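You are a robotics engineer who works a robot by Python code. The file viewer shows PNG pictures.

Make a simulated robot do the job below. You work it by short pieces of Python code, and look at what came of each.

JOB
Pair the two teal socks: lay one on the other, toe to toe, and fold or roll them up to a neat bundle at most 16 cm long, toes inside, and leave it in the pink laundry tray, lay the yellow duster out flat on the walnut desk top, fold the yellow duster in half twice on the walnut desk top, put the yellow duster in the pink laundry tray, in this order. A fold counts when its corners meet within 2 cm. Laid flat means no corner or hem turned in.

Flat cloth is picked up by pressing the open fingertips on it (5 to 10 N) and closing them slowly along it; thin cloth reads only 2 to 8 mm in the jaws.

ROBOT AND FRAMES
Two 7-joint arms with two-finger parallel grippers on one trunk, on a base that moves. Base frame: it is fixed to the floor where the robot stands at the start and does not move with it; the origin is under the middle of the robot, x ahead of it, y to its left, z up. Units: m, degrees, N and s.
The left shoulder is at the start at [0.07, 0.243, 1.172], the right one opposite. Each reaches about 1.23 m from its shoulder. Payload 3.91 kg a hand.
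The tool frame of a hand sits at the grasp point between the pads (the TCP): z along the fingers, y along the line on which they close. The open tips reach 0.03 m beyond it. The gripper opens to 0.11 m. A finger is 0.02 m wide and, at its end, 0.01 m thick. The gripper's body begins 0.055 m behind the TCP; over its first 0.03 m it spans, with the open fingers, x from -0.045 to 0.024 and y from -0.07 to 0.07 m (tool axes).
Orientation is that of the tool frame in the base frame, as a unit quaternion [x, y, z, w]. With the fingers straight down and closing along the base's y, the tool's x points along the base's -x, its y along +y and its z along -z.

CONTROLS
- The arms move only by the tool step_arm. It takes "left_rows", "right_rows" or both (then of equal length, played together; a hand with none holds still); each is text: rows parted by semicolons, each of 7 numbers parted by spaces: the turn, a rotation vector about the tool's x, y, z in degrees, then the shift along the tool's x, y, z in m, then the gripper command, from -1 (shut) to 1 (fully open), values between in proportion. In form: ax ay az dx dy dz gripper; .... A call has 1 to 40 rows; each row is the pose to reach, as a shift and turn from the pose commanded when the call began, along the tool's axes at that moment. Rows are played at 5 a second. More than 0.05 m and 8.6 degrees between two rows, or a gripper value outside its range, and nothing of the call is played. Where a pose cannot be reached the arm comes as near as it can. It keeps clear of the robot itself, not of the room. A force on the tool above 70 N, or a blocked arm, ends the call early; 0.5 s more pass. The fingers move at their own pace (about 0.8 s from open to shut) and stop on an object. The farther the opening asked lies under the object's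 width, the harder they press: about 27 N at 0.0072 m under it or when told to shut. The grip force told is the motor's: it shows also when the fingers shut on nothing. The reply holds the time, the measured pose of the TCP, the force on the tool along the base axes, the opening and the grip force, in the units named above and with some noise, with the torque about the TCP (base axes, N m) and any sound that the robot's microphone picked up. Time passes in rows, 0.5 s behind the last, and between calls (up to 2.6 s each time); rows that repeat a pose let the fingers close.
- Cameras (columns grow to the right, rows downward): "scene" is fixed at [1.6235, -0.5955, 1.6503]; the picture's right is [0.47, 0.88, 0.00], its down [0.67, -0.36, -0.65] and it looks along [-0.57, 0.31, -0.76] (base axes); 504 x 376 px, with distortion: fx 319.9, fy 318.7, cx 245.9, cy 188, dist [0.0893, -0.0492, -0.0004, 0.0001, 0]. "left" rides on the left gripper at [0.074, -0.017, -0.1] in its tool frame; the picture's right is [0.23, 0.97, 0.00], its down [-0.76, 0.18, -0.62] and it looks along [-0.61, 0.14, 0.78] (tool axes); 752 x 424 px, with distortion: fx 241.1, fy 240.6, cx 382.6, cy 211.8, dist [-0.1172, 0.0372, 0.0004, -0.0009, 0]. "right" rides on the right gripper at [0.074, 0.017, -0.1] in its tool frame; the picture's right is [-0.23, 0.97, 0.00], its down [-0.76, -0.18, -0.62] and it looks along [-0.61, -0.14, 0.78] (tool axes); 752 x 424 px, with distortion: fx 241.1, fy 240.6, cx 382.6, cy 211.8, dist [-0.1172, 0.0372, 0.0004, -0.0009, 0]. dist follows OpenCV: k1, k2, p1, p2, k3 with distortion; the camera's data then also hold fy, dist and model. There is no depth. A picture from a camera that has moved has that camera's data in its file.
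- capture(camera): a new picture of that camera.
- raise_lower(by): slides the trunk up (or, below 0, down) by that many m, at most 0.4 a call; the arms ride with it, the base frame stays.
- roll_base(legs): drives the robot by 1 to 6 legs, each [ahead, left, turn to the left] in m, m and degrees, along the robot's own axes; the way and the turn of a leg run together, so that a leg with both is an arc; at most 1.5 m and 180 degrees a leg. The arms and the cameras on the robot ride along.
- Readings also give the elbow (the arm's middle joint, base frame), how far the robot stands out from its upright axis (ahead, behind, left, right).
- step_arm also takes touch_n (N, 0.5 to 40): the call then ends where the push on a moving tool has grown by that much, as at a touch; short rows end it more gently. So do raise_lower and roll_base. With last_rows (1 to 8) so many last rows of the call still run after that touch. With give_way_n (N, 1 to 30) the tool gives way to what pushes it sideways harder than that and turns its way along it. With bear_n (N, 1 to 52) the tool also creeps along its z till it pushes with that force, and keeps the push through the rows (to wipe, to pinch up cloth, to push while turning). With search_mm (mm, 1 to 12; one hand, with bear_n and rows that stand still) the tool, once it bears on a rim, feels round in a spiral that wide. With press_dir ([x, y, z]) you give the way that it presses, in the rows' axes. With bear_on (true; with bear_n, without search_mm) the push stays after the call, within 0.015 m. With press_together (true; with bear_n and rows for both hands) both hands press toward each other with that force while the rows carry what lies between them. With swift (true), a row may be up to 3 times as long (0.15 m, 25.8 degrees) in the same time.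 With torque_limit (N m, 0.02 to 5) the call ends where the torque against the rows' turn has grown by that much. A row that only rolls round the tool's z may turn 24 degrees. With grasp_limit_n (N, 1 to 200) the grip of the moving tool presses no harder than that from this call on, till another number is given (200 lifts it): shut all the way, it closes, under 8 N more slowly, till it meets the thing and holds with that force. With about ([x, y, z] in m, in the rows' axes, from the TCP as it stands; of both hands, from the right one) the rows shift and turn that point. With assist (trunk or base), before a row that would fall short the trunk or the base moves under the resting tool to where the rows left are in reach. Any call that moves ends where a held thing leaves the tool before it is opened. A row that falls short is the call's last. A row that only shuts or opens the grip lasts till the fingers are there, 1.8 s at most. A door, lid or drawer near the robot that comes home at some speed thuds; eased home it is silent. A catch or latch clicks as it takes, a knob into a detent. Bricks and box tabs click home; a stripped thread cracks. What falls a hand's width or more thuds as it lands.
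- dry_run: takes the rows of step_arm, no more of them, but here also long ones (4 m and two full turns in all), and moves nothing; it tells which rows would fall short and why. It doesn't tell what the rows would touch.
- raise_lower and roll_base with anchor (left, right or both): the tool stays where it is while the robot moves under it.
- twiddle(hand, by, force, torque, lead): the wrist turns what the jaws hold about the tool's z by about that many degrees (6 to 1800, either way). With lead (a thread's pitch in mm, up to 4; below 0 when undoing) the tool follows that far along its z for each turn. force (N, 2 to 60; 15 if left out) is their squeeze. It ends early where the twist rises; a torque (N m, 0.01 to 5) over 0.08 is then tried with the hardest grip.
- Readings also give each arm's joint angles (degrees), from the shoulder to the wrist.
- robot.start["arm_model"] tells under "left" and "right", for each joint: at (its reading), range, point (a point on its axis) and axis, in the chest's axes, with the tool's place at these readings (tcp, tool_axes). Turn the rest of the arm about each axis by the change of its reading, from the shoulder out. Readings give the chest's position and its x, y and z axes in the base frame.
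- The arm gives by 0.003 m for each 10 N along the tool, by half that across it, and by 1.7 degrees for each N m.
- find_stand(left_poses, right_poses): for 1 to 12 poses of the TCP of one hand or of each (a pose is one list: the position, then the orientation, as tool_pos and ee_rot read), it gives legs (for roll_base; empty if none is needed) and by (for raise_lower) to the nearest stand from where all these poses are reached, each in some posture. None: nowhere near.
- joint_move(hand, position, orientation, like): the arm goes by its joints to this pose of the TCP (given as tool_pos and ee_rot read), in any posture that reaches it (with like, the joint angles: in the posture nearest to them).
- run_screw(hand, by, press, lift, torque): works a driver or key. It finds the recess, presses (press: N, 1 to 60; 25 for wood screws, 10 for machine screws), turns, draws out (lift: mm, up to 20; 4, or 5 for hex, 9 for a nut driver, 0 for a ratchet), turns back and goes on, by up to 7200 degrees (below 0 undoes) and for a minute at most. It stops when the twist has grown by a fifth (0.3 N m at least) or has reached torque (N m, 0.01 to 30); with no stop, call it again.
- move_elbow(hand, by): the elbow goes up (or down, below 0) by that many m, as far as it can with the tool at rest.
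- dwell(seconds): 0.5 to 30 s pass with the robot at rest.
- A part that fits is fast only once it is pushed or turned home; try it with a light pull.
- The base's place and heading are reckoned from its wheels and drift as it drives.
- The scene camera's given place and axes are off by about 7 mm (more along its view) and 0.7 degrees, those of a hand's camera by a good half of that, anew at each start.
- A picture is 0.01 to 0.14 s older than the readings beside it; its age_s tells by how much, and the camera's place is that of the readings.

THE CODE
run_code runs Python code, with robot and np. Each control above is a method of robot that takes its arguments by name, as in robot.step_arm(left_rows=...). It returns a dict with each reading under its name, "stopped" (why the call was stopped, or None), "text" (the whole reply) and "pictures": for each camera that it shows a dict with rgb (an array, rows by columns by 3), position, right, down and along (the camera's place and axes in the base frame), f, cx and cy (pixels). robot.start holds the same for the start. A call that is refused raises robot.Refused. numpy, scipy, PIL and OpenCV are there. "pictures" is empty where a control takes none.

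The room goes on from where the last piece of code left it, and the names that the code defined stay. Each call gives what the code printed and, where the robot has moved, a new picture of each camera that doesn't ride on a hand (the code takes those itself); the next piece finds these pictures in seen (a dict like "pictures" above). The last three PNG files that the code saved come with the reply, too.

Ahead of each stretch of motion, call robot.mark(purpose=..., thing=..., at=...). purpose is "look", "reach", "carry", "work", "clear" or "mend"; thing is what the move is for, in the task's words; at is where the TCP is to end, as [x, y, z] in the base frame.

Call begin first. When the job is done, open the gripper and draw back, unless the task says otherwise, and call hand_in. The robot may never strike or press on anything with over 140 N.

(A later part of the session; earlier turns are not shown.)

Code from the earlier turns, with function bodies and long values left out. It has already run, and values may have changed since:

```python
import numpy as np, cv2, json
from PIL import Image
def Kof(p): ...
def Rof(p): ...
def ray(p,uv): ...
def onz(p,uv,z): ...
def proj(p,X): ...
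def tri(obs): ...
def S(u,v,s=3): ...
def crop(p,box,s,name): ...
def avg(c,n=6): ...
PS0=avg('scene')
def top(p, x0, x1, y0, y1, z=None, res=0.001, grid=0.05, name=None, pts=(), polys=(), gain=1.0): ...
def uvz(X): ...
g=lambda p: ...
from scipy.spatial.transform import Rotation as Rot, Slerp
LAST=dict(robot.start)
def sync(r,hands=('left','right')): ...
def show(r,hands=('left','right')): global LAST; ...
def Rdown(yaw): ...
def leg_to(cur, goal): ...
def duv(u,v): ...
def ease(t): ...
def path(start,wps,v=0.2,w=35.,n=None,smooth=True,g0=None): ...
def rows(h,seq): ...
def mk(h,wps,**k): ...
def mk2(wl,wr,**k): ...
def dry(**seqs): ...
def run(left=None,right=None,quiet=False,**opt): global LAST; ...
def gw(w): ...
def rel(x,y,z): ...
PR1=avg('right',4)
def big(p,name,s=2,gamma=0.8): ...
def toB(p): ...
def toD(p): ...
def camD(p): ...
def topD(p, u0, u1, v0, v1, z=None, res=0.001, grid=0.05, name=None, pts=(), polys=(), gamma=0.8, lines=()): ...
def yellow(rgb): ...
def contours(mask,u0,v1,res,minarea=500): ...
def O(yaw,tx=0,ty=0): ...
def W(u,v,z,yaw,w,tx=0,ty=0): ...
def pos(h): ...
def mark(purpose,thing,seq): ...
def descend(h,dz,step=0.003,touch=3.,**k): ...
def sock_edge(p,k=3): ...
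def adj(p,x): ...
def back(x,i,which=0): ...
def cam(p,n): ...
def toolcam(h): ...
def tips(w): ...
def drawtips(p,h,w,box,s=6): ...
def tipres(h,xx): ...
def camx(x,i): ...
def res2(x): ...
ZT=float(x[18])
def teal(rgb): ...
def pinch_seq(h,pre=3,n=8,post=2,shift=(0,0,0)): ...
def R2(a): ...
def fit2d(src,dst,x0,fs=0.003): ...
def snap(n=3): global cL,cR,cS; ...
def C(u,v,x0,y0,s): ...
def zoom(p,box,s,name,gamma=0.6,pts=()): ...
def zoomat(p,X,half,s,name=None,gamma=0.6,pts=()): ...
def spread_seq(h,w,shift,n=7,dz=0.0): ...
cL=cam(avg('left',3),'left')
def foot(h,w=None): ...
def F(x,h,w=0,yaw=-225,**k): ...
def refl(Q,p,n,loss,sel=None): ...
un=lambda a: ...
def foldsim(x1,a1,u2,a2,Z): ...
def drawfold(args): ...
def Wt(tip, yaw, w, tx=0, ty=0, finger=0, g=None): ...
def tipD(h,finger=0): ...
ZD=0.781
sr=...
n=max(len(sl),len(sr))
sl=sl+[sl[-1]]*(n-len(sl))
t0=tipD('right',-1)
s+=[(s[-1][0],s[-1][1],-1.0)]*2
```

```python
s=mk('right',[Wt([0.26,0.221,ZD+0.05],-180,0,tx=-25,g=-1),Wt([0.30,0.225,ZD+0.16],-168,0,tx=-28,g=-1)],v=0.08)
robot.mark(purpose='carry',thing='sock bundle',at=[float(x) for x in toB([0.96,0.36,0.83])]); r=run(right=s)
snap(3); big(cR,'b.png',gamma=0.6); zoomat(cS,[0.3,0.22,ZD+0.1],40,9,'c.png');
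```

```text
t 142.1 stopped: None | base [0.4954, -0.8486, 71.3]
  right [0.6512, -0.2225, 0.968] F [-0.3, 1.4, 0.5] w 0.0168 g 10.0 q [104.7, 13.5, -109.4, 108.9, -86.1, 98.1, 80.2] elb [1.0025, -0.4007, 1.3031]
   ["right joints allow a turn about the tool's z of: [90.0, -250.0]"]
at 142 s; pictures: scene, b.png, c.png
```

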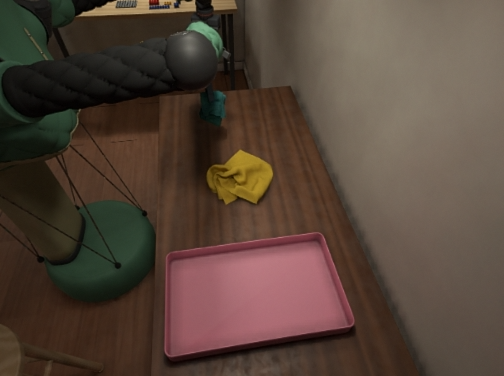

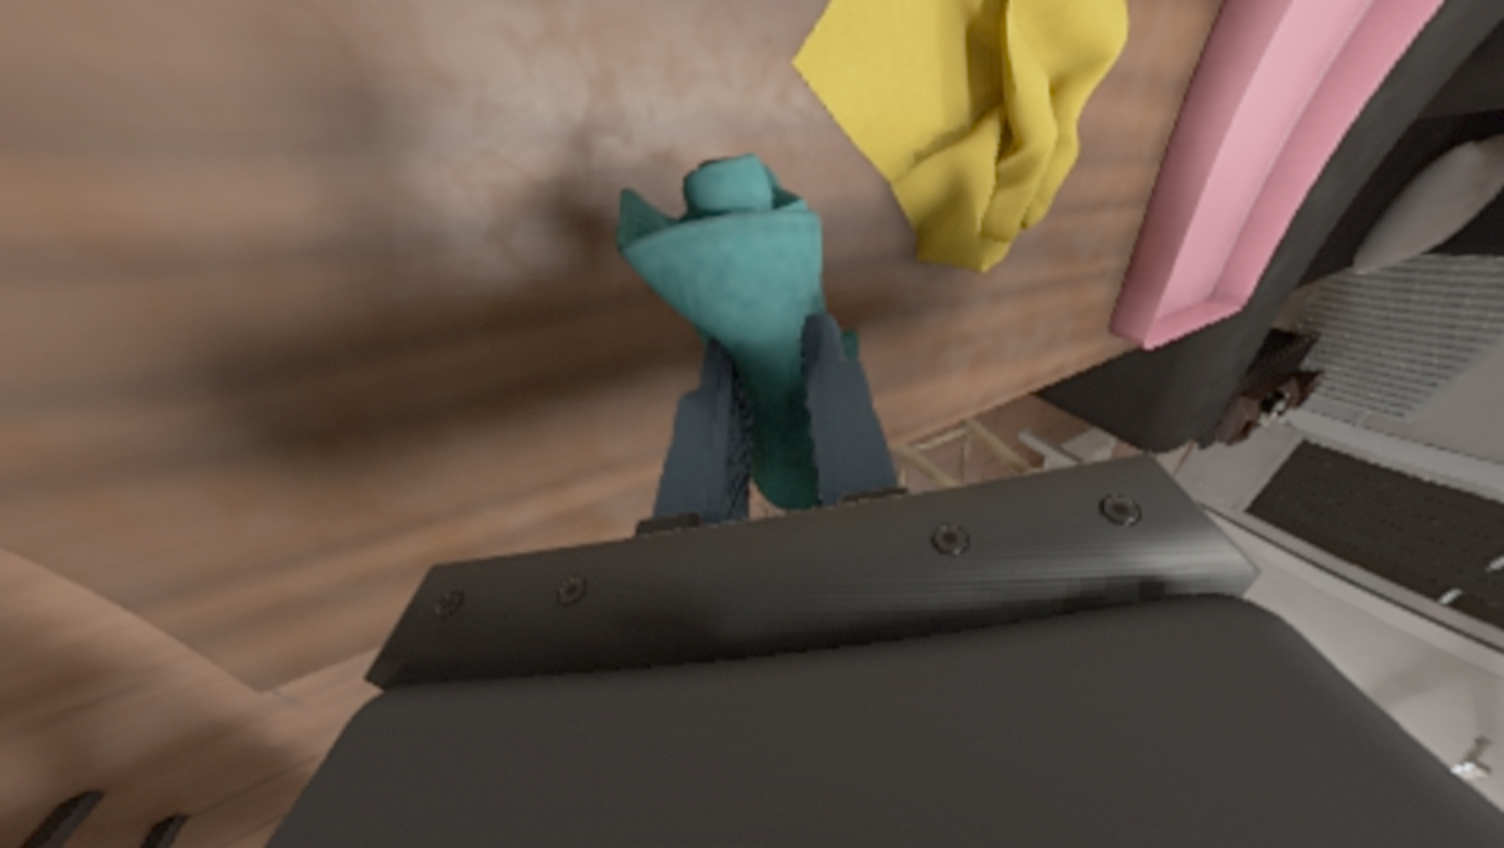

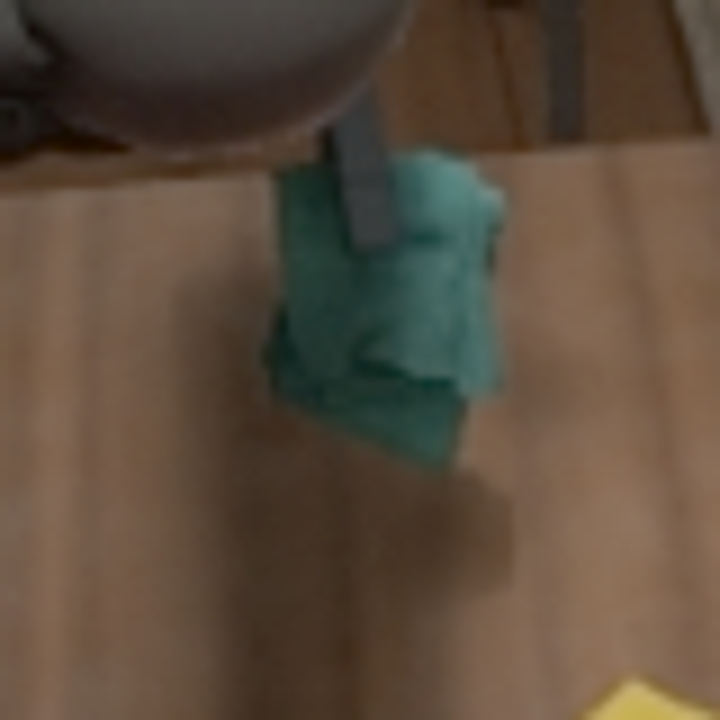

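```python
print(tri([(cam(PS0,'scene'),S(960,697)),(cam(PR1,'right'),S(796,441,2))]))
s=mk('right',[Wt([0.45,0.26,ZD+0.225],-150,0,tx=-28,g=-1),Wt([0.75,0.37,ZD+0.22],-112,0,tx=-28,g=-1),Wt([0.965,0.455,ZD+0.15],-90,0,tx=-30,g=-1)],v=0.18)
s2=path(s[-1][:2],[Wt([0.965,0.44,ZD+0.10],-90,0,tx=-32,g=-1),Wt([0.965,0.37,ZD+0.025],-90,0,tx=-38,g=-1)],g0=-1,v=0.07)
dry(right=s+s2)
r=run(right=s); print(tipD('right'))
snap(3); big(cR,'b.png',gamma=0.6); big(cS,'c.png',s=3)
```

```text
(array([0.84245024, 0.50028183, 0.83525528]), [0.002218317708957998, 0.0022183177089581943])
DRY every row is in reach
t 148.3 stopped: None | base [0.4954, -0.8486, 71.3]
  right [1.3632, -0.2387, 0.9537] F [-0.5, 0.2, -0.2] w 0.0166 g 9.6 q [107.7, 70.6, -118.7, 91.0, -96.2, 49.6, -65.8] elb [1.2906, -0.8294, 1.2232]
   ["right joints allow a turn about the tool's z of: [240.0, -100.0]"]
[0.96463615 0.45714333 0.92766028]
at 149 s; pictures: scene, b.png, c.png
```

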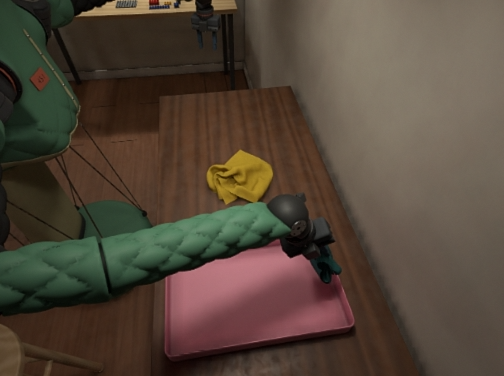

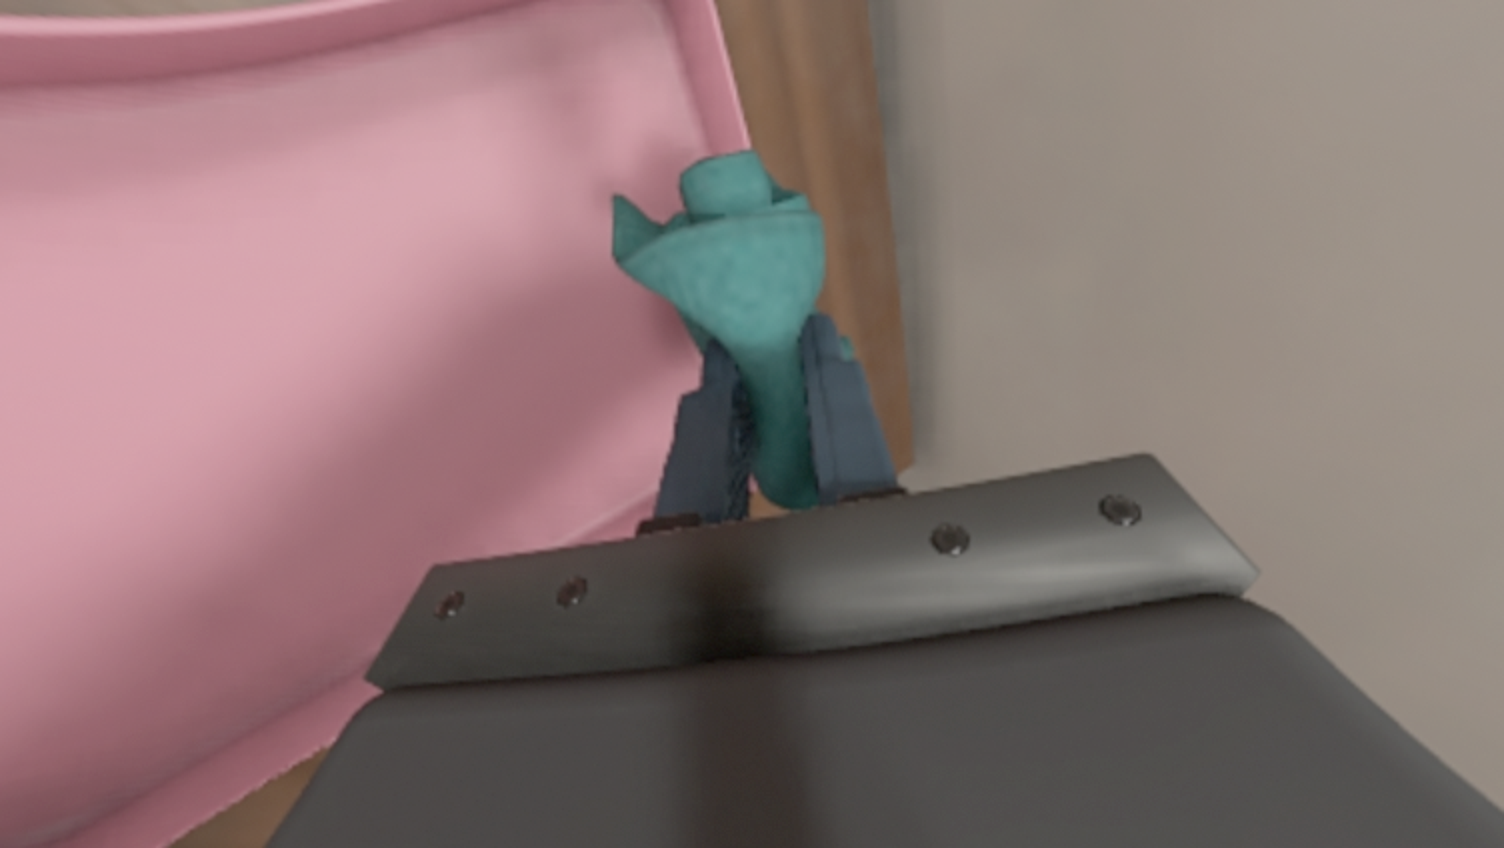

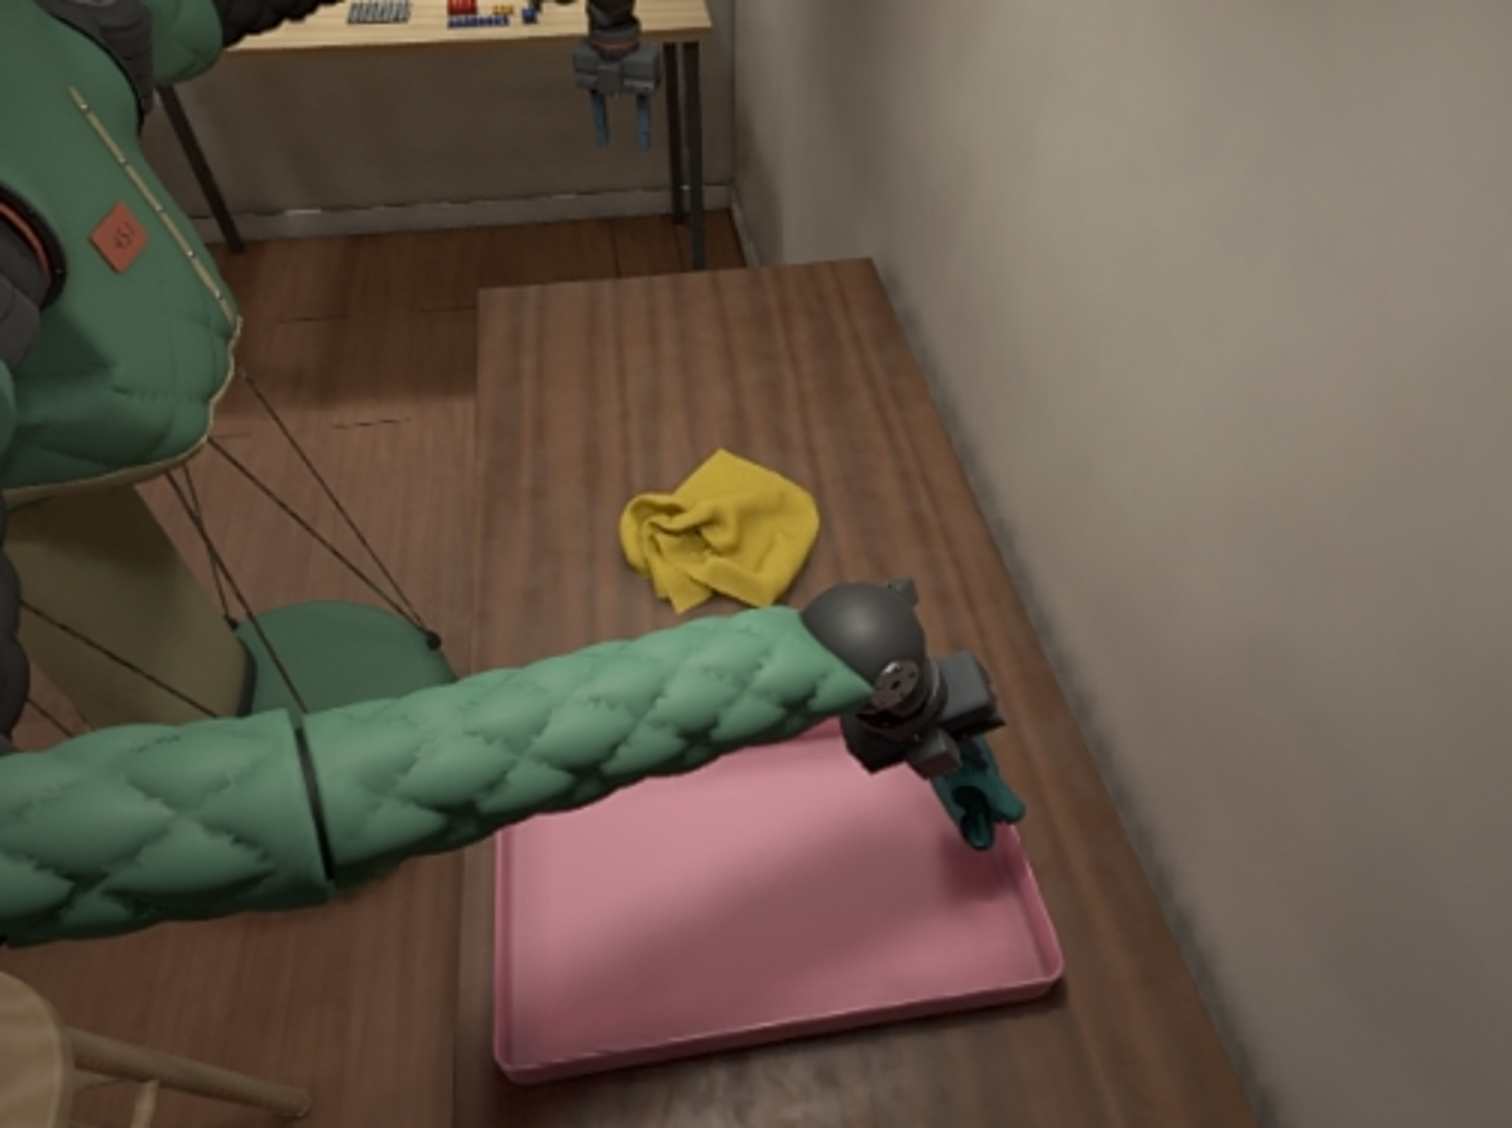

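```python
s=mk('right',[Wt([0.965,0.452,ZD+0.108],-90,0,tx=-33,g=-1),Wt([0.965,0.412,ZD+0.078],-90,0,tx=-38,g=-1),Wt([0.965,0.38,ZD+0.046],-90,0,tx=-42,g=-1),Wt([0.965,0.37,ZD+0.026],-90,0,tx=-44,g=-1)],v=0.06)
mark('carry','sock bundle',s); r=run(right=s); print(tipD('right',-1),tipD('right',1))
snap(3); big(cR,'b.png',gamma=0.7); zoomat(cS,[0.965,0.38,ZD+0.03],60,7,'c.png');
```

```text
t 152.1 stopped: None | base [0.4954, -0.8486, 71.3]
  right [1.3334, -0.3262, 0.8263] F [-0.7, -0.9, 1.0] w 0.0166 g 11.3 q [96.7, 80.3, -121.0, 103.2, -130.1, 29.1, -40.6] elb [1.2892, -0.912, 1.1741]
   ["right joints allow a turn about the tool's z of: [220.0, -140.0]"]
[0.96537086 0.36453834 0.79887597] [0.96536627 0.37654016 0.81034402]
at 152 s; pictures: scene, b.png, c.png
```

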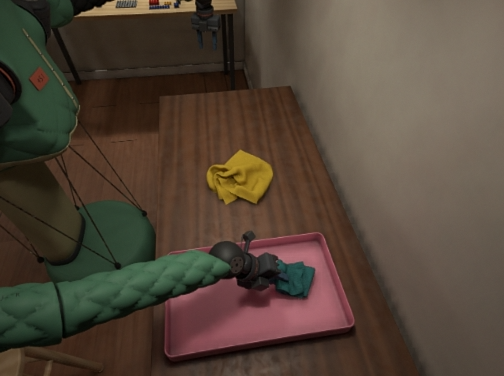

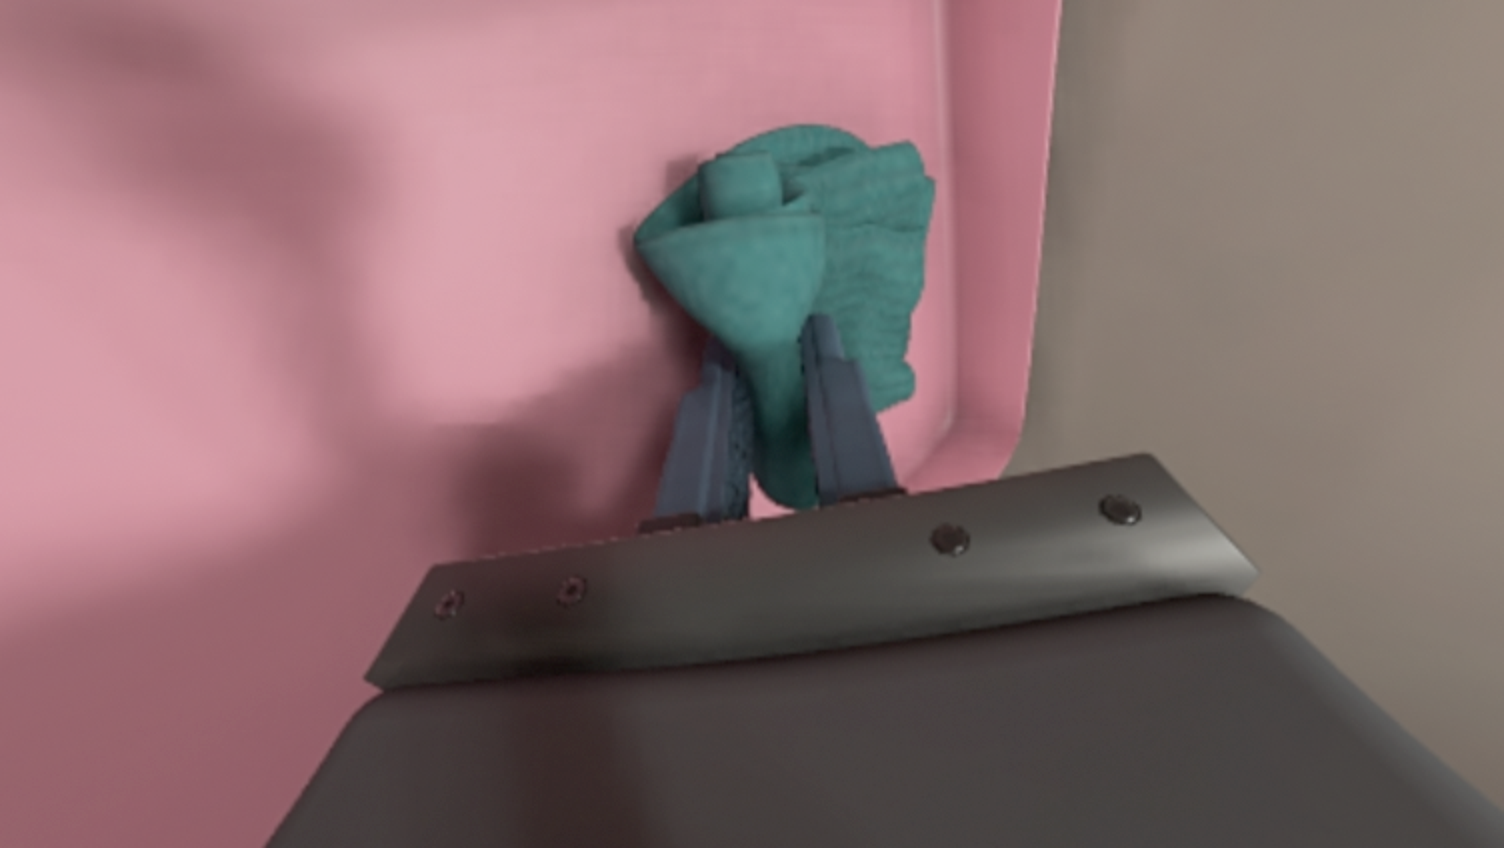

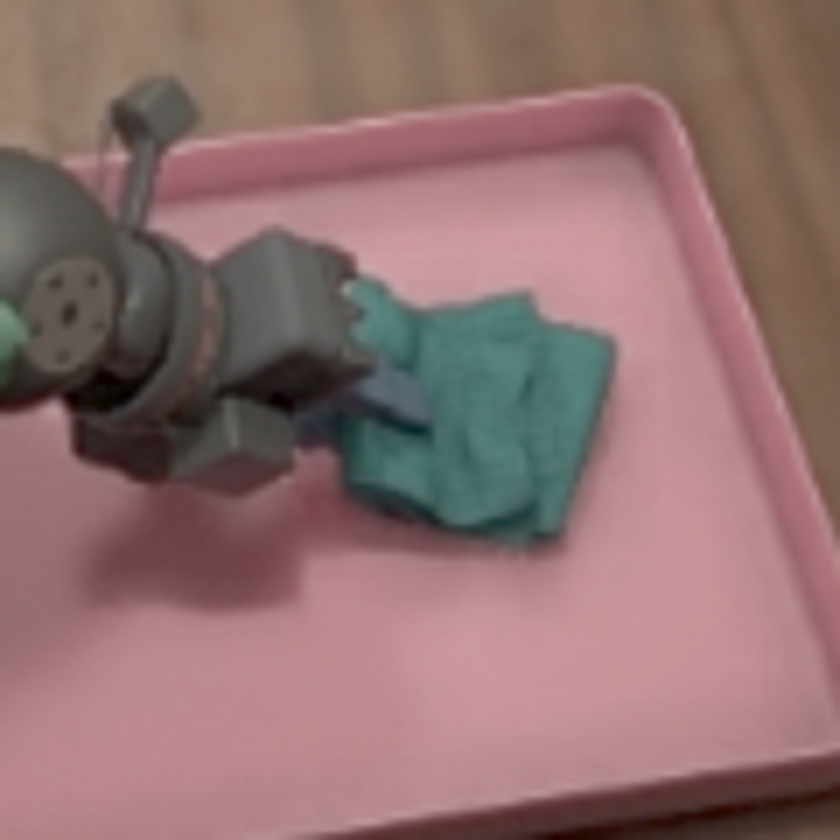

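```python
s=[Wt([0.965,0.3645-0.012*k,0.799-0.002*k],-90,0.0166+(0.055-0.0166)*k,tx=-44,finger=-1) for k in np.arange(1,6)/5]
s+=path(s[-1][:2],[Wt([0.965,0.322,0.805],-90,0.06,tx=-43,finger=-1),Wt([0.95,0.29,0.87],-88,0.06,tx=-32,finger=-1),Wt([0.92,0.29,0.94],-82,0.06,tx=-15,finger=-1)],g0=s[-1][2],v=0.09)
mark('clear','sock bundle',s); r=run(right=s,grasp_limit_n=200)
```

```text
t 157.7 stopped: None | base [0.4954, -0.8486, 71.3]
  right [1.2764, -0.3454, 0.9751] F [-0.3, -0.7, 0.4] w 0.0603 g 0.0 q [112.1, 78.5, -116.7, 105.6, -92.2, 69.4, -70.5] elb [1.2863, -0.898, 1.2163]
   ["right joints allow a turn about the tool's z of: [240.0, -100.0]"]
at 158 s; pictures: scene
```

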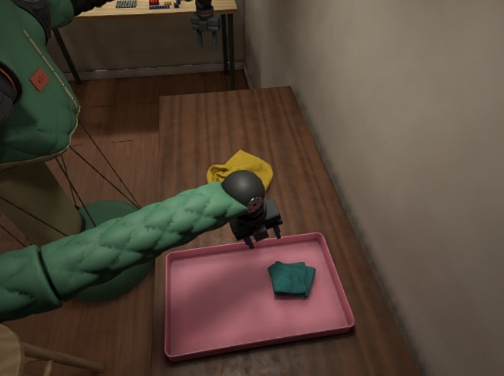

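```python
snap(5); topD(cR,0.85,1.1,0.28,0.52,res=0.0003,z=ZT+0.02,name='a.png',gamma=0.8); topD(cS,0.85,1.1,0.28,0.52,res=0.0003,z=ZT+0.02,name='b.png',gamma=0.7); big(cR,'c.png',gamma=0.8)
```

```text
at 158 s; pictures: a.png, b.png, c.png
```

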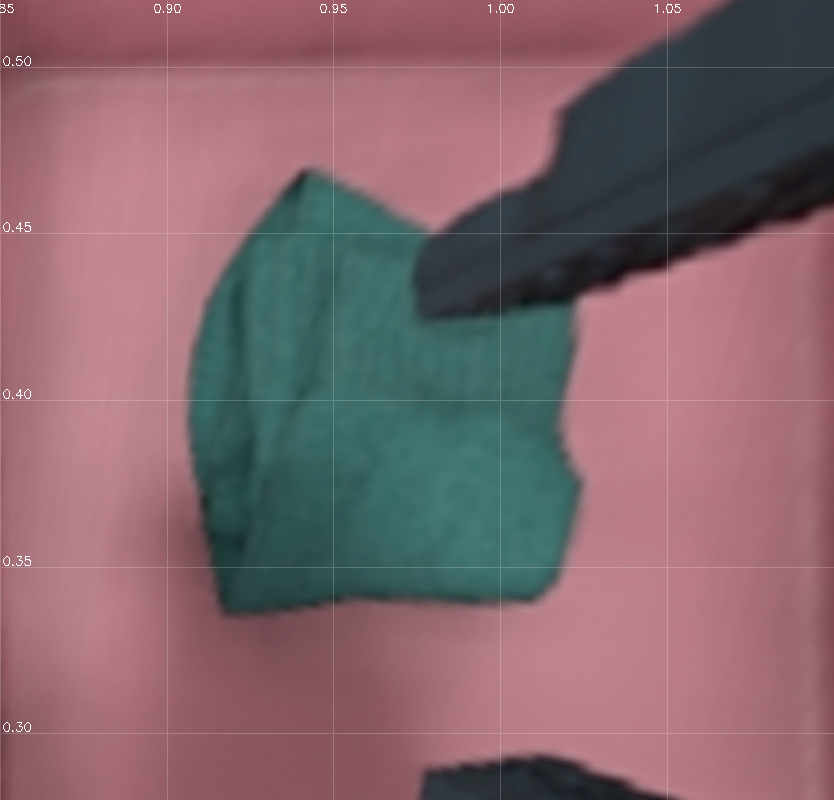

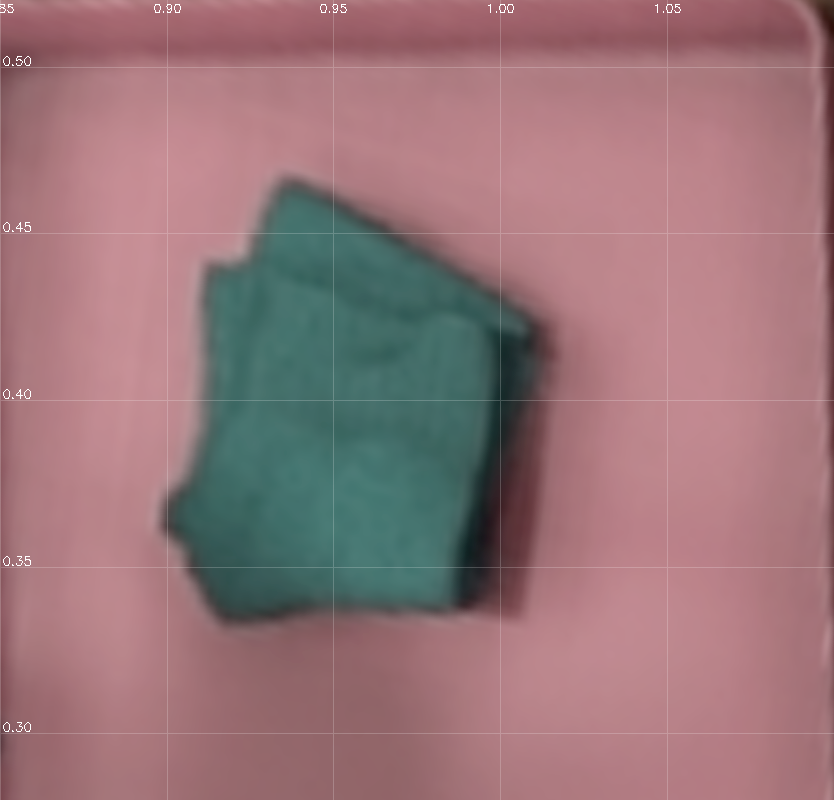

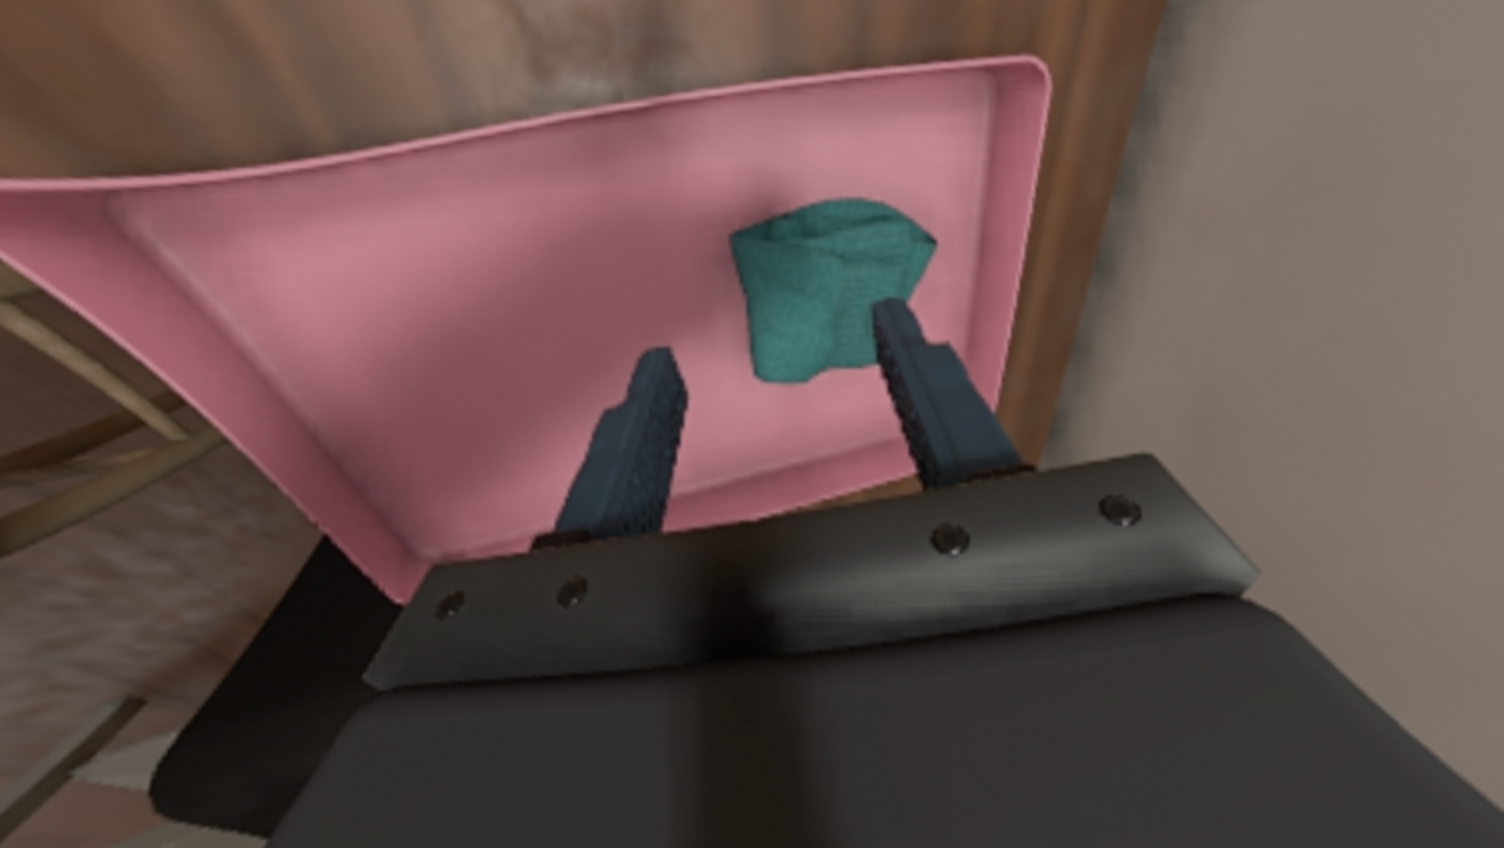

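```python
def enh(p,box,s,name=None,lo=2,hi=99.5):
    im=np.array(Image.fromarray(p['rgb']).crop(box).resize(((box[2]-box[0])*s,(box[3]-box[1])*s),Image.LANCZOS))
    m=yellow(im); g=im[...,0].astype(float)*0.5+im[...,1]*0.5
    a,b=np.percentile(g[m],[lo,hi]); k=np.clip((g-a)/(b-a),0,1)
    out=np.where(m[...,None],np.stack([k*255,k*235,k*120],-1),im*0.6).astype(np.uint8)
    if name: Image.fromarray(out).save(name)
    return out
enh(PR1,(460,0,660,160),7,'a.png'); enh(PS0,(200,143,280,210),16,'b.png');
```

```text
at 158 s; pictures: a.png, b.png
```

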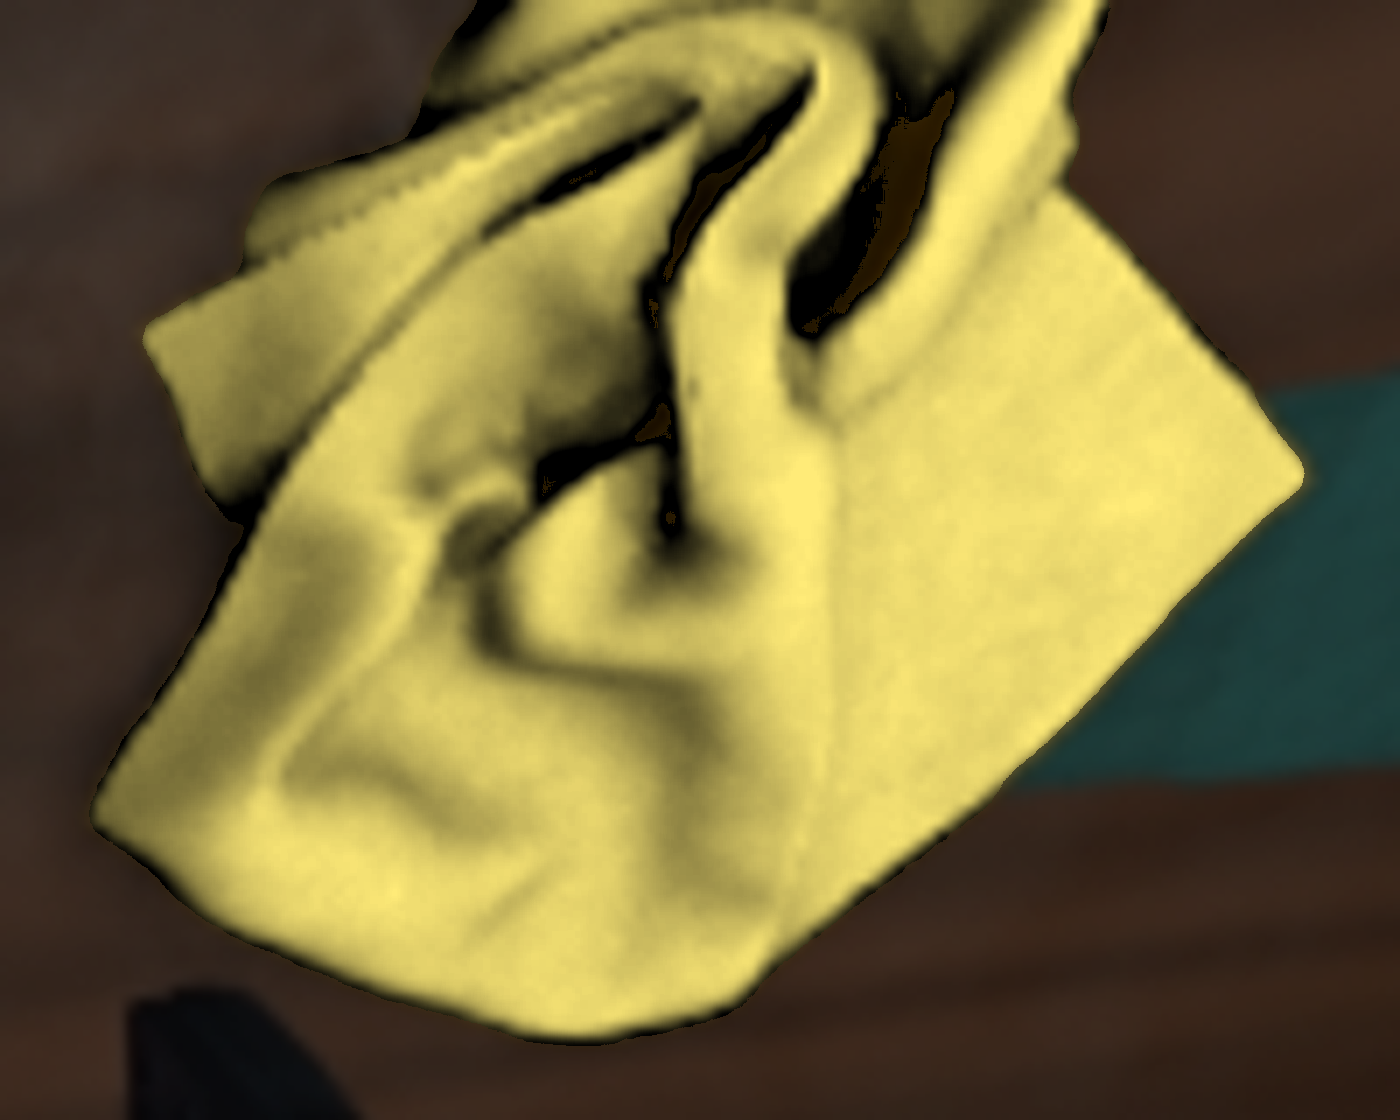

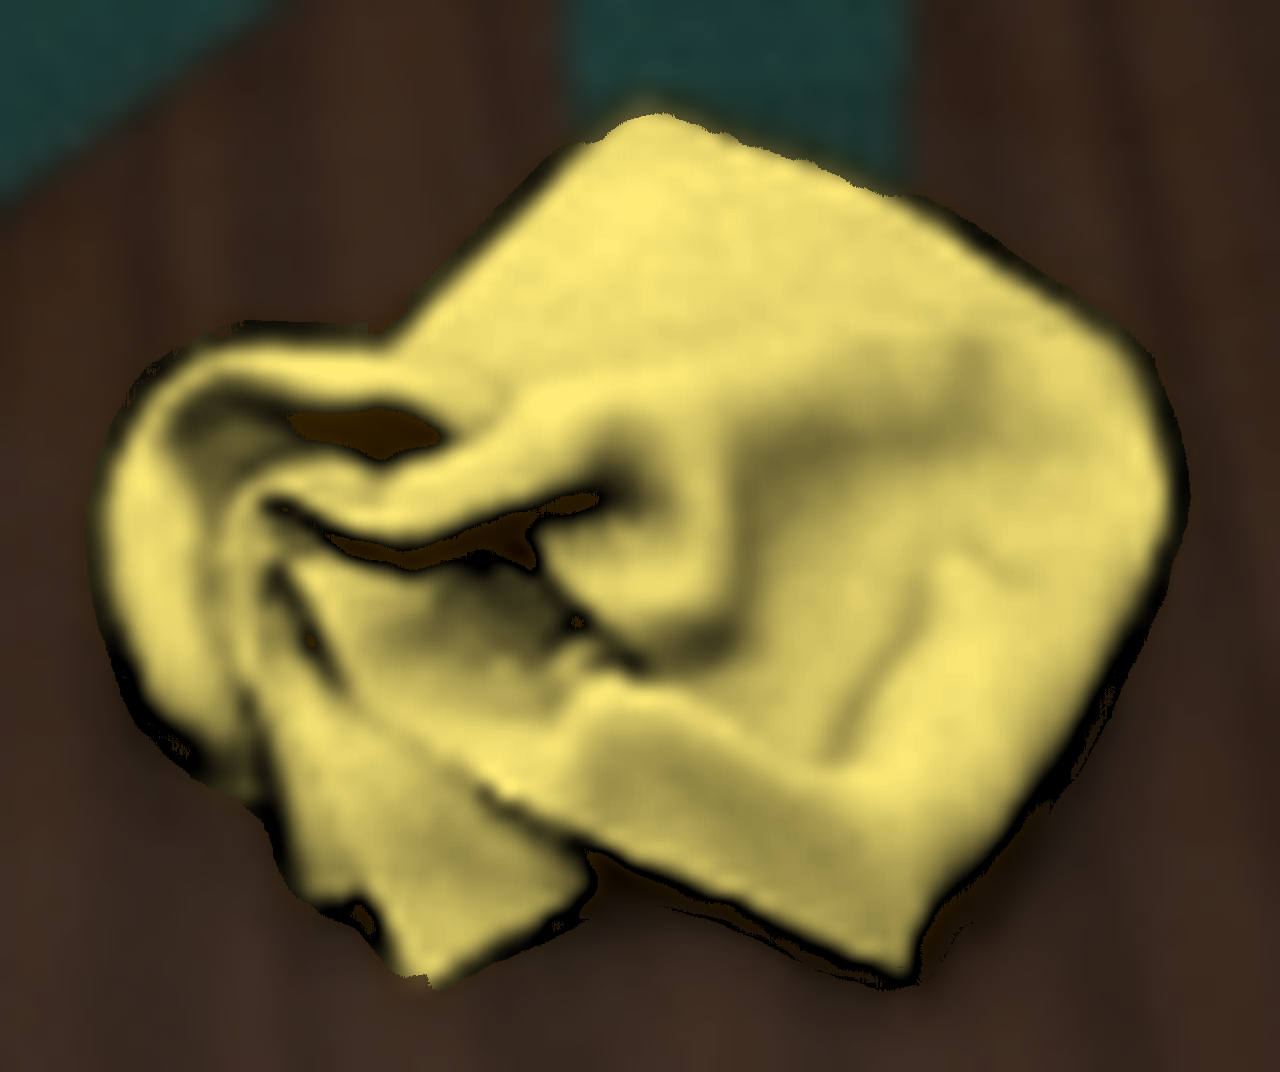

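```python
s0=cam(PS0,'scene'); r1=cam(PR1,'right')
pairsD={'D1':((652,100),(1307,474)),'D2':((908,985),(92,818)),'D3':((428,992),(142,338)),'D4?':((310,900),(255,205)),'ridgeD2':((835,775),(262,795)),'bump':((605,680),(470,470)),'hemmid':((1160,370),(745,1003)),'notch':((590,850),(245,525))}
for k,(a,b) in pairsD.items():
    X,e=tri([(s0,C(*a,200,143,16)),(r1,C(*b,460,0,7))]); print(k,X.round(3),np.round(e,4))
# hem from D1 to D2: match along epipolar lines
hs=np.array([(652,100),(800,155),(920,195),(1030,265),(1130,335),(1175,420),(1190,500),(1165,590),(1100,700),(1020,820),(945,895),(908,985)])
hr=np.array([(1307,474),(1200,570),(1075,715),(1000,785),(870,885),(770,965),(735,1010),(640,1040),(560,1045),(440,1015),(320,975),(220,930),(150,870),(92,818)])
t=np.linspace(0,len(hr)-1,400); hr2=np.c_[np.interp(t,range(len(hr)),hr[:,0]),np.interp(t,range(len(hr)),hr[:,1])]
for a in hs:
    o=[tri([(s0,C(*a,200,143,16)),(r1,C(*b,460,0,7))]) for b in hr2]
    o=[q for q in o if 0.77<q[0][2]<0.87]; q=min(o,key=lambda q:q[1][0]); print(a,q[0].round(3),round(q[1][0],4))
```

```text
D1 [0.394 0.323 0.775] [0.0014 0.0014]
D2 [0.682 0.34  0.791] [0.0003 0.0003]
D3 [0.668 0.24  0.787] [0.0006 0.0006]
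D4? [0.649 0.219 0.799] [0.0004 0.0004]
ridgeD2 [0.658 0.327 0.833] [0.0006 0.0006]
bump [0.595 0.283 0.793] [0.0053 0.0053]
hemmid [0.494 0.432 0.771] [0.0015 0.0015]
notch [0.655 0.276 0.813] [0.0008 0.0008]
[652 100] [0.394 0.323 0.775] 0.0014
[800 155] [0.416 0.357 0.772] 0.0014
[920 195] [0.432 0.384 0.77 ] 0.0022
[1030  265] [0.462 0.405 0.773] 0.0026
[1130  335] [0.517 0.417 0.805] 0.0018
[1175  420] [0.531 0.426 0.792] 0.0
[1190  500] [0.554 0.425 0.79 ] 0.0001
[1165  590] [0.58  0.415 0.79 ] 0.0002
[1100  700] [0.618 0.392 0.801] 0.0001
[1020  820] [0.655 0.368 0.809] 0.0
[945 895] [0.674 0.348 0.81 ] 0.0001
[908 985] [0.682 0.34  0.791] 0.0
at 158 s; pictures: none, as the robot has not moved
```

```python
sl=mk('left',[W(0.25,0.30,0.95,-65,0.045),W(0.405,0.33,0.885,-45,0.04)],v=0.16)
sr=mk('right',[W(0.80,0.345,0.96,-108,0.06),W(0.715,0.365,0.915,-130,0.06)],v=0.1,n=len(sl))
robot.mark(purpose='reach',thing='yellow duster',at=[float(x) for x in toB([0.415,0.325,0.813])]); r=run(left=sl,right=sr)
snap(4); big(cL,'a.png',gamma=1.0); big(cR,'b.png',gamma=0.8); zoomat(cS,[0.6,0.3,ZD],60,8,'c.png',gamma=0.8);
```

```text
t 162.2 stopped: None | base [0.4954, -0.8486, 71.3]
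  left [0.8013, -0.161, 0.8836] F [0.4, 1.3, -0.2] w 0.0402 g 0.0 q [70.2, 20.8, -75.4, 97.9, 72.0, -99.2, 28.0] elb [0.2986, -0.1873, 1.0124]
  right [1.1034, -0.2273, 0.9125] F [0.2, 1.1, -0.2] w 0.0603 g 0.1 q [105.8, 55.5, -118.6, 101.2, -83.9, 72.9, -7.4] elb [1.2603, -0.6888, 1.2544]
   ["left joints allow a turn about the tool's z of: [200.0, -150.0]", "right joints allow a turn about the tool's z of: [180.0, -160.0]"]
at 162 s; pictures: scene, a.png, b.png, c.png
```

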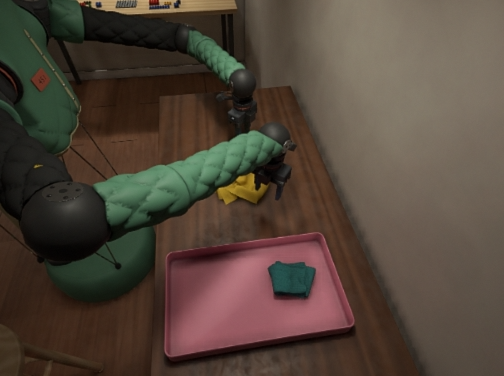

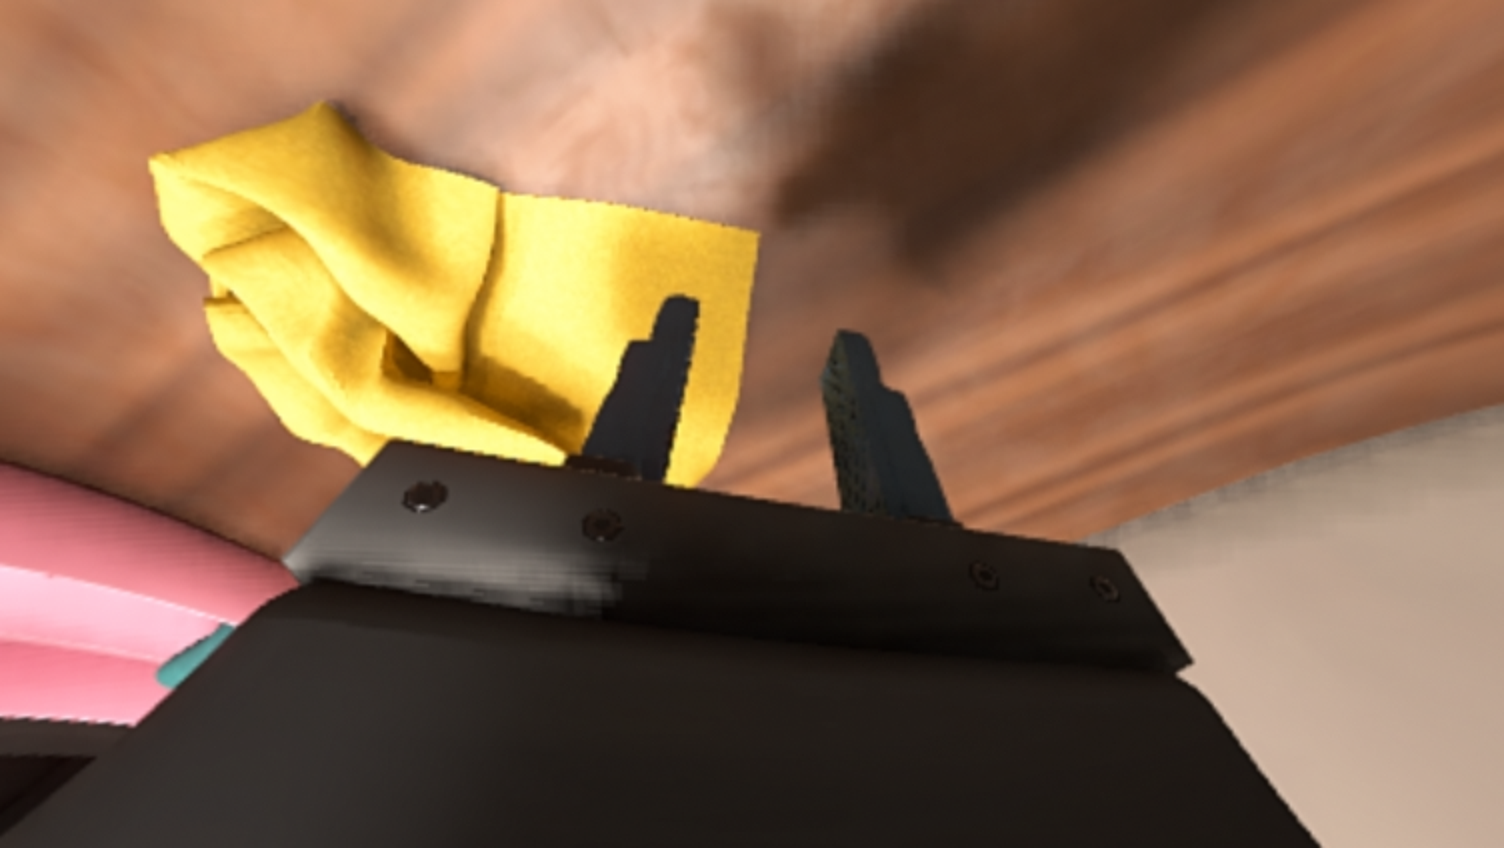

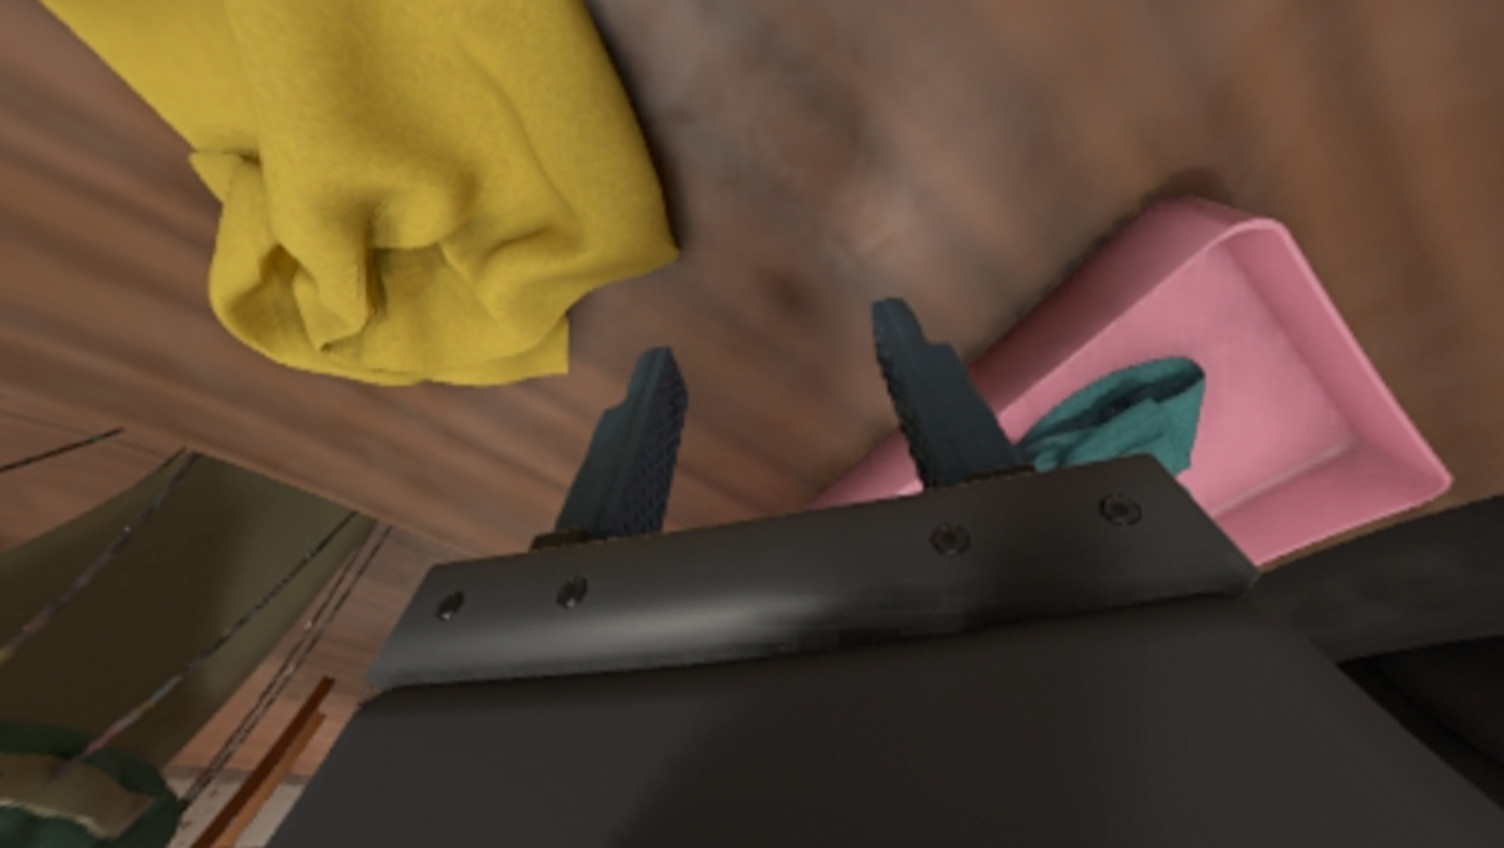

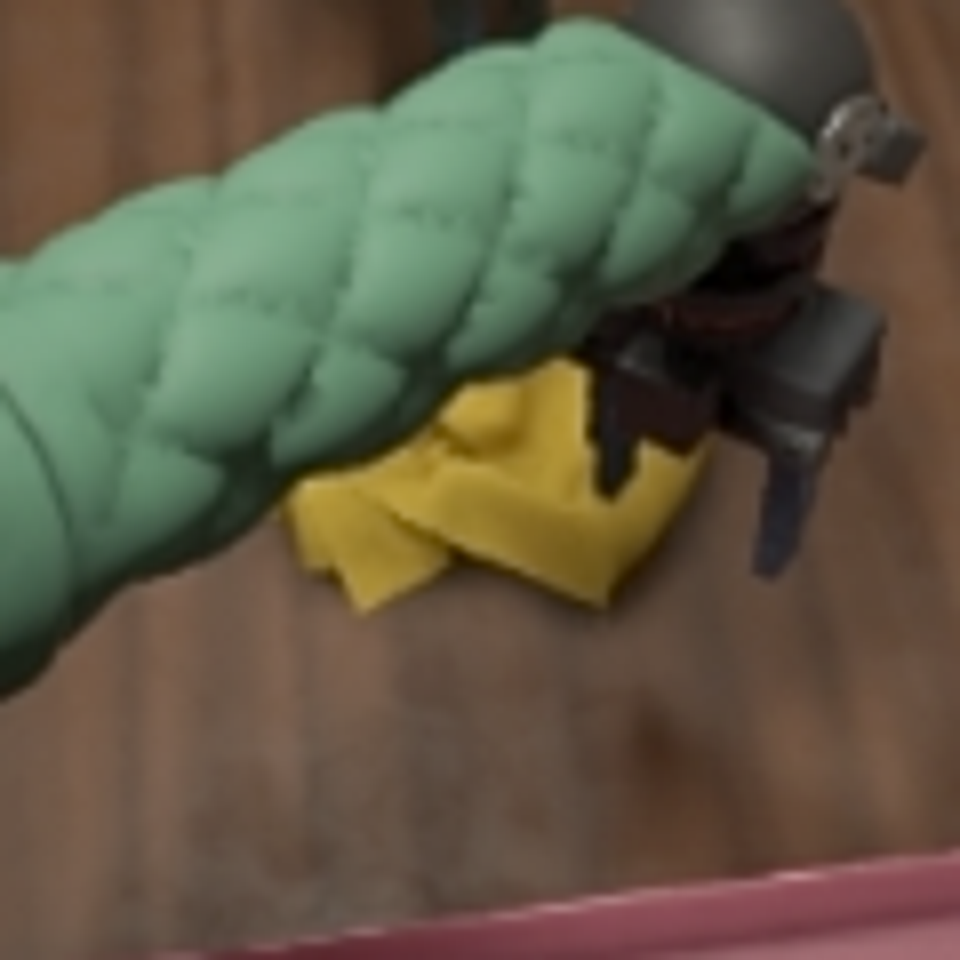

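```python
cR=cam(avg('right',10),'right'); cL=cam(avg('left',8),'left'); cRa,cLa=cR,cL
zoom(cR,(200,0,360,200),6,'a.png',gamma=1.0); zoom(cL,(60,40,390,250),4,'b.png',gamma=1.6); zoom(cR,(80,40,240,200),7,'c.png',gamma=1.0);
```

```text
at 162 s; pictures: a.png, b.png, c.png
```

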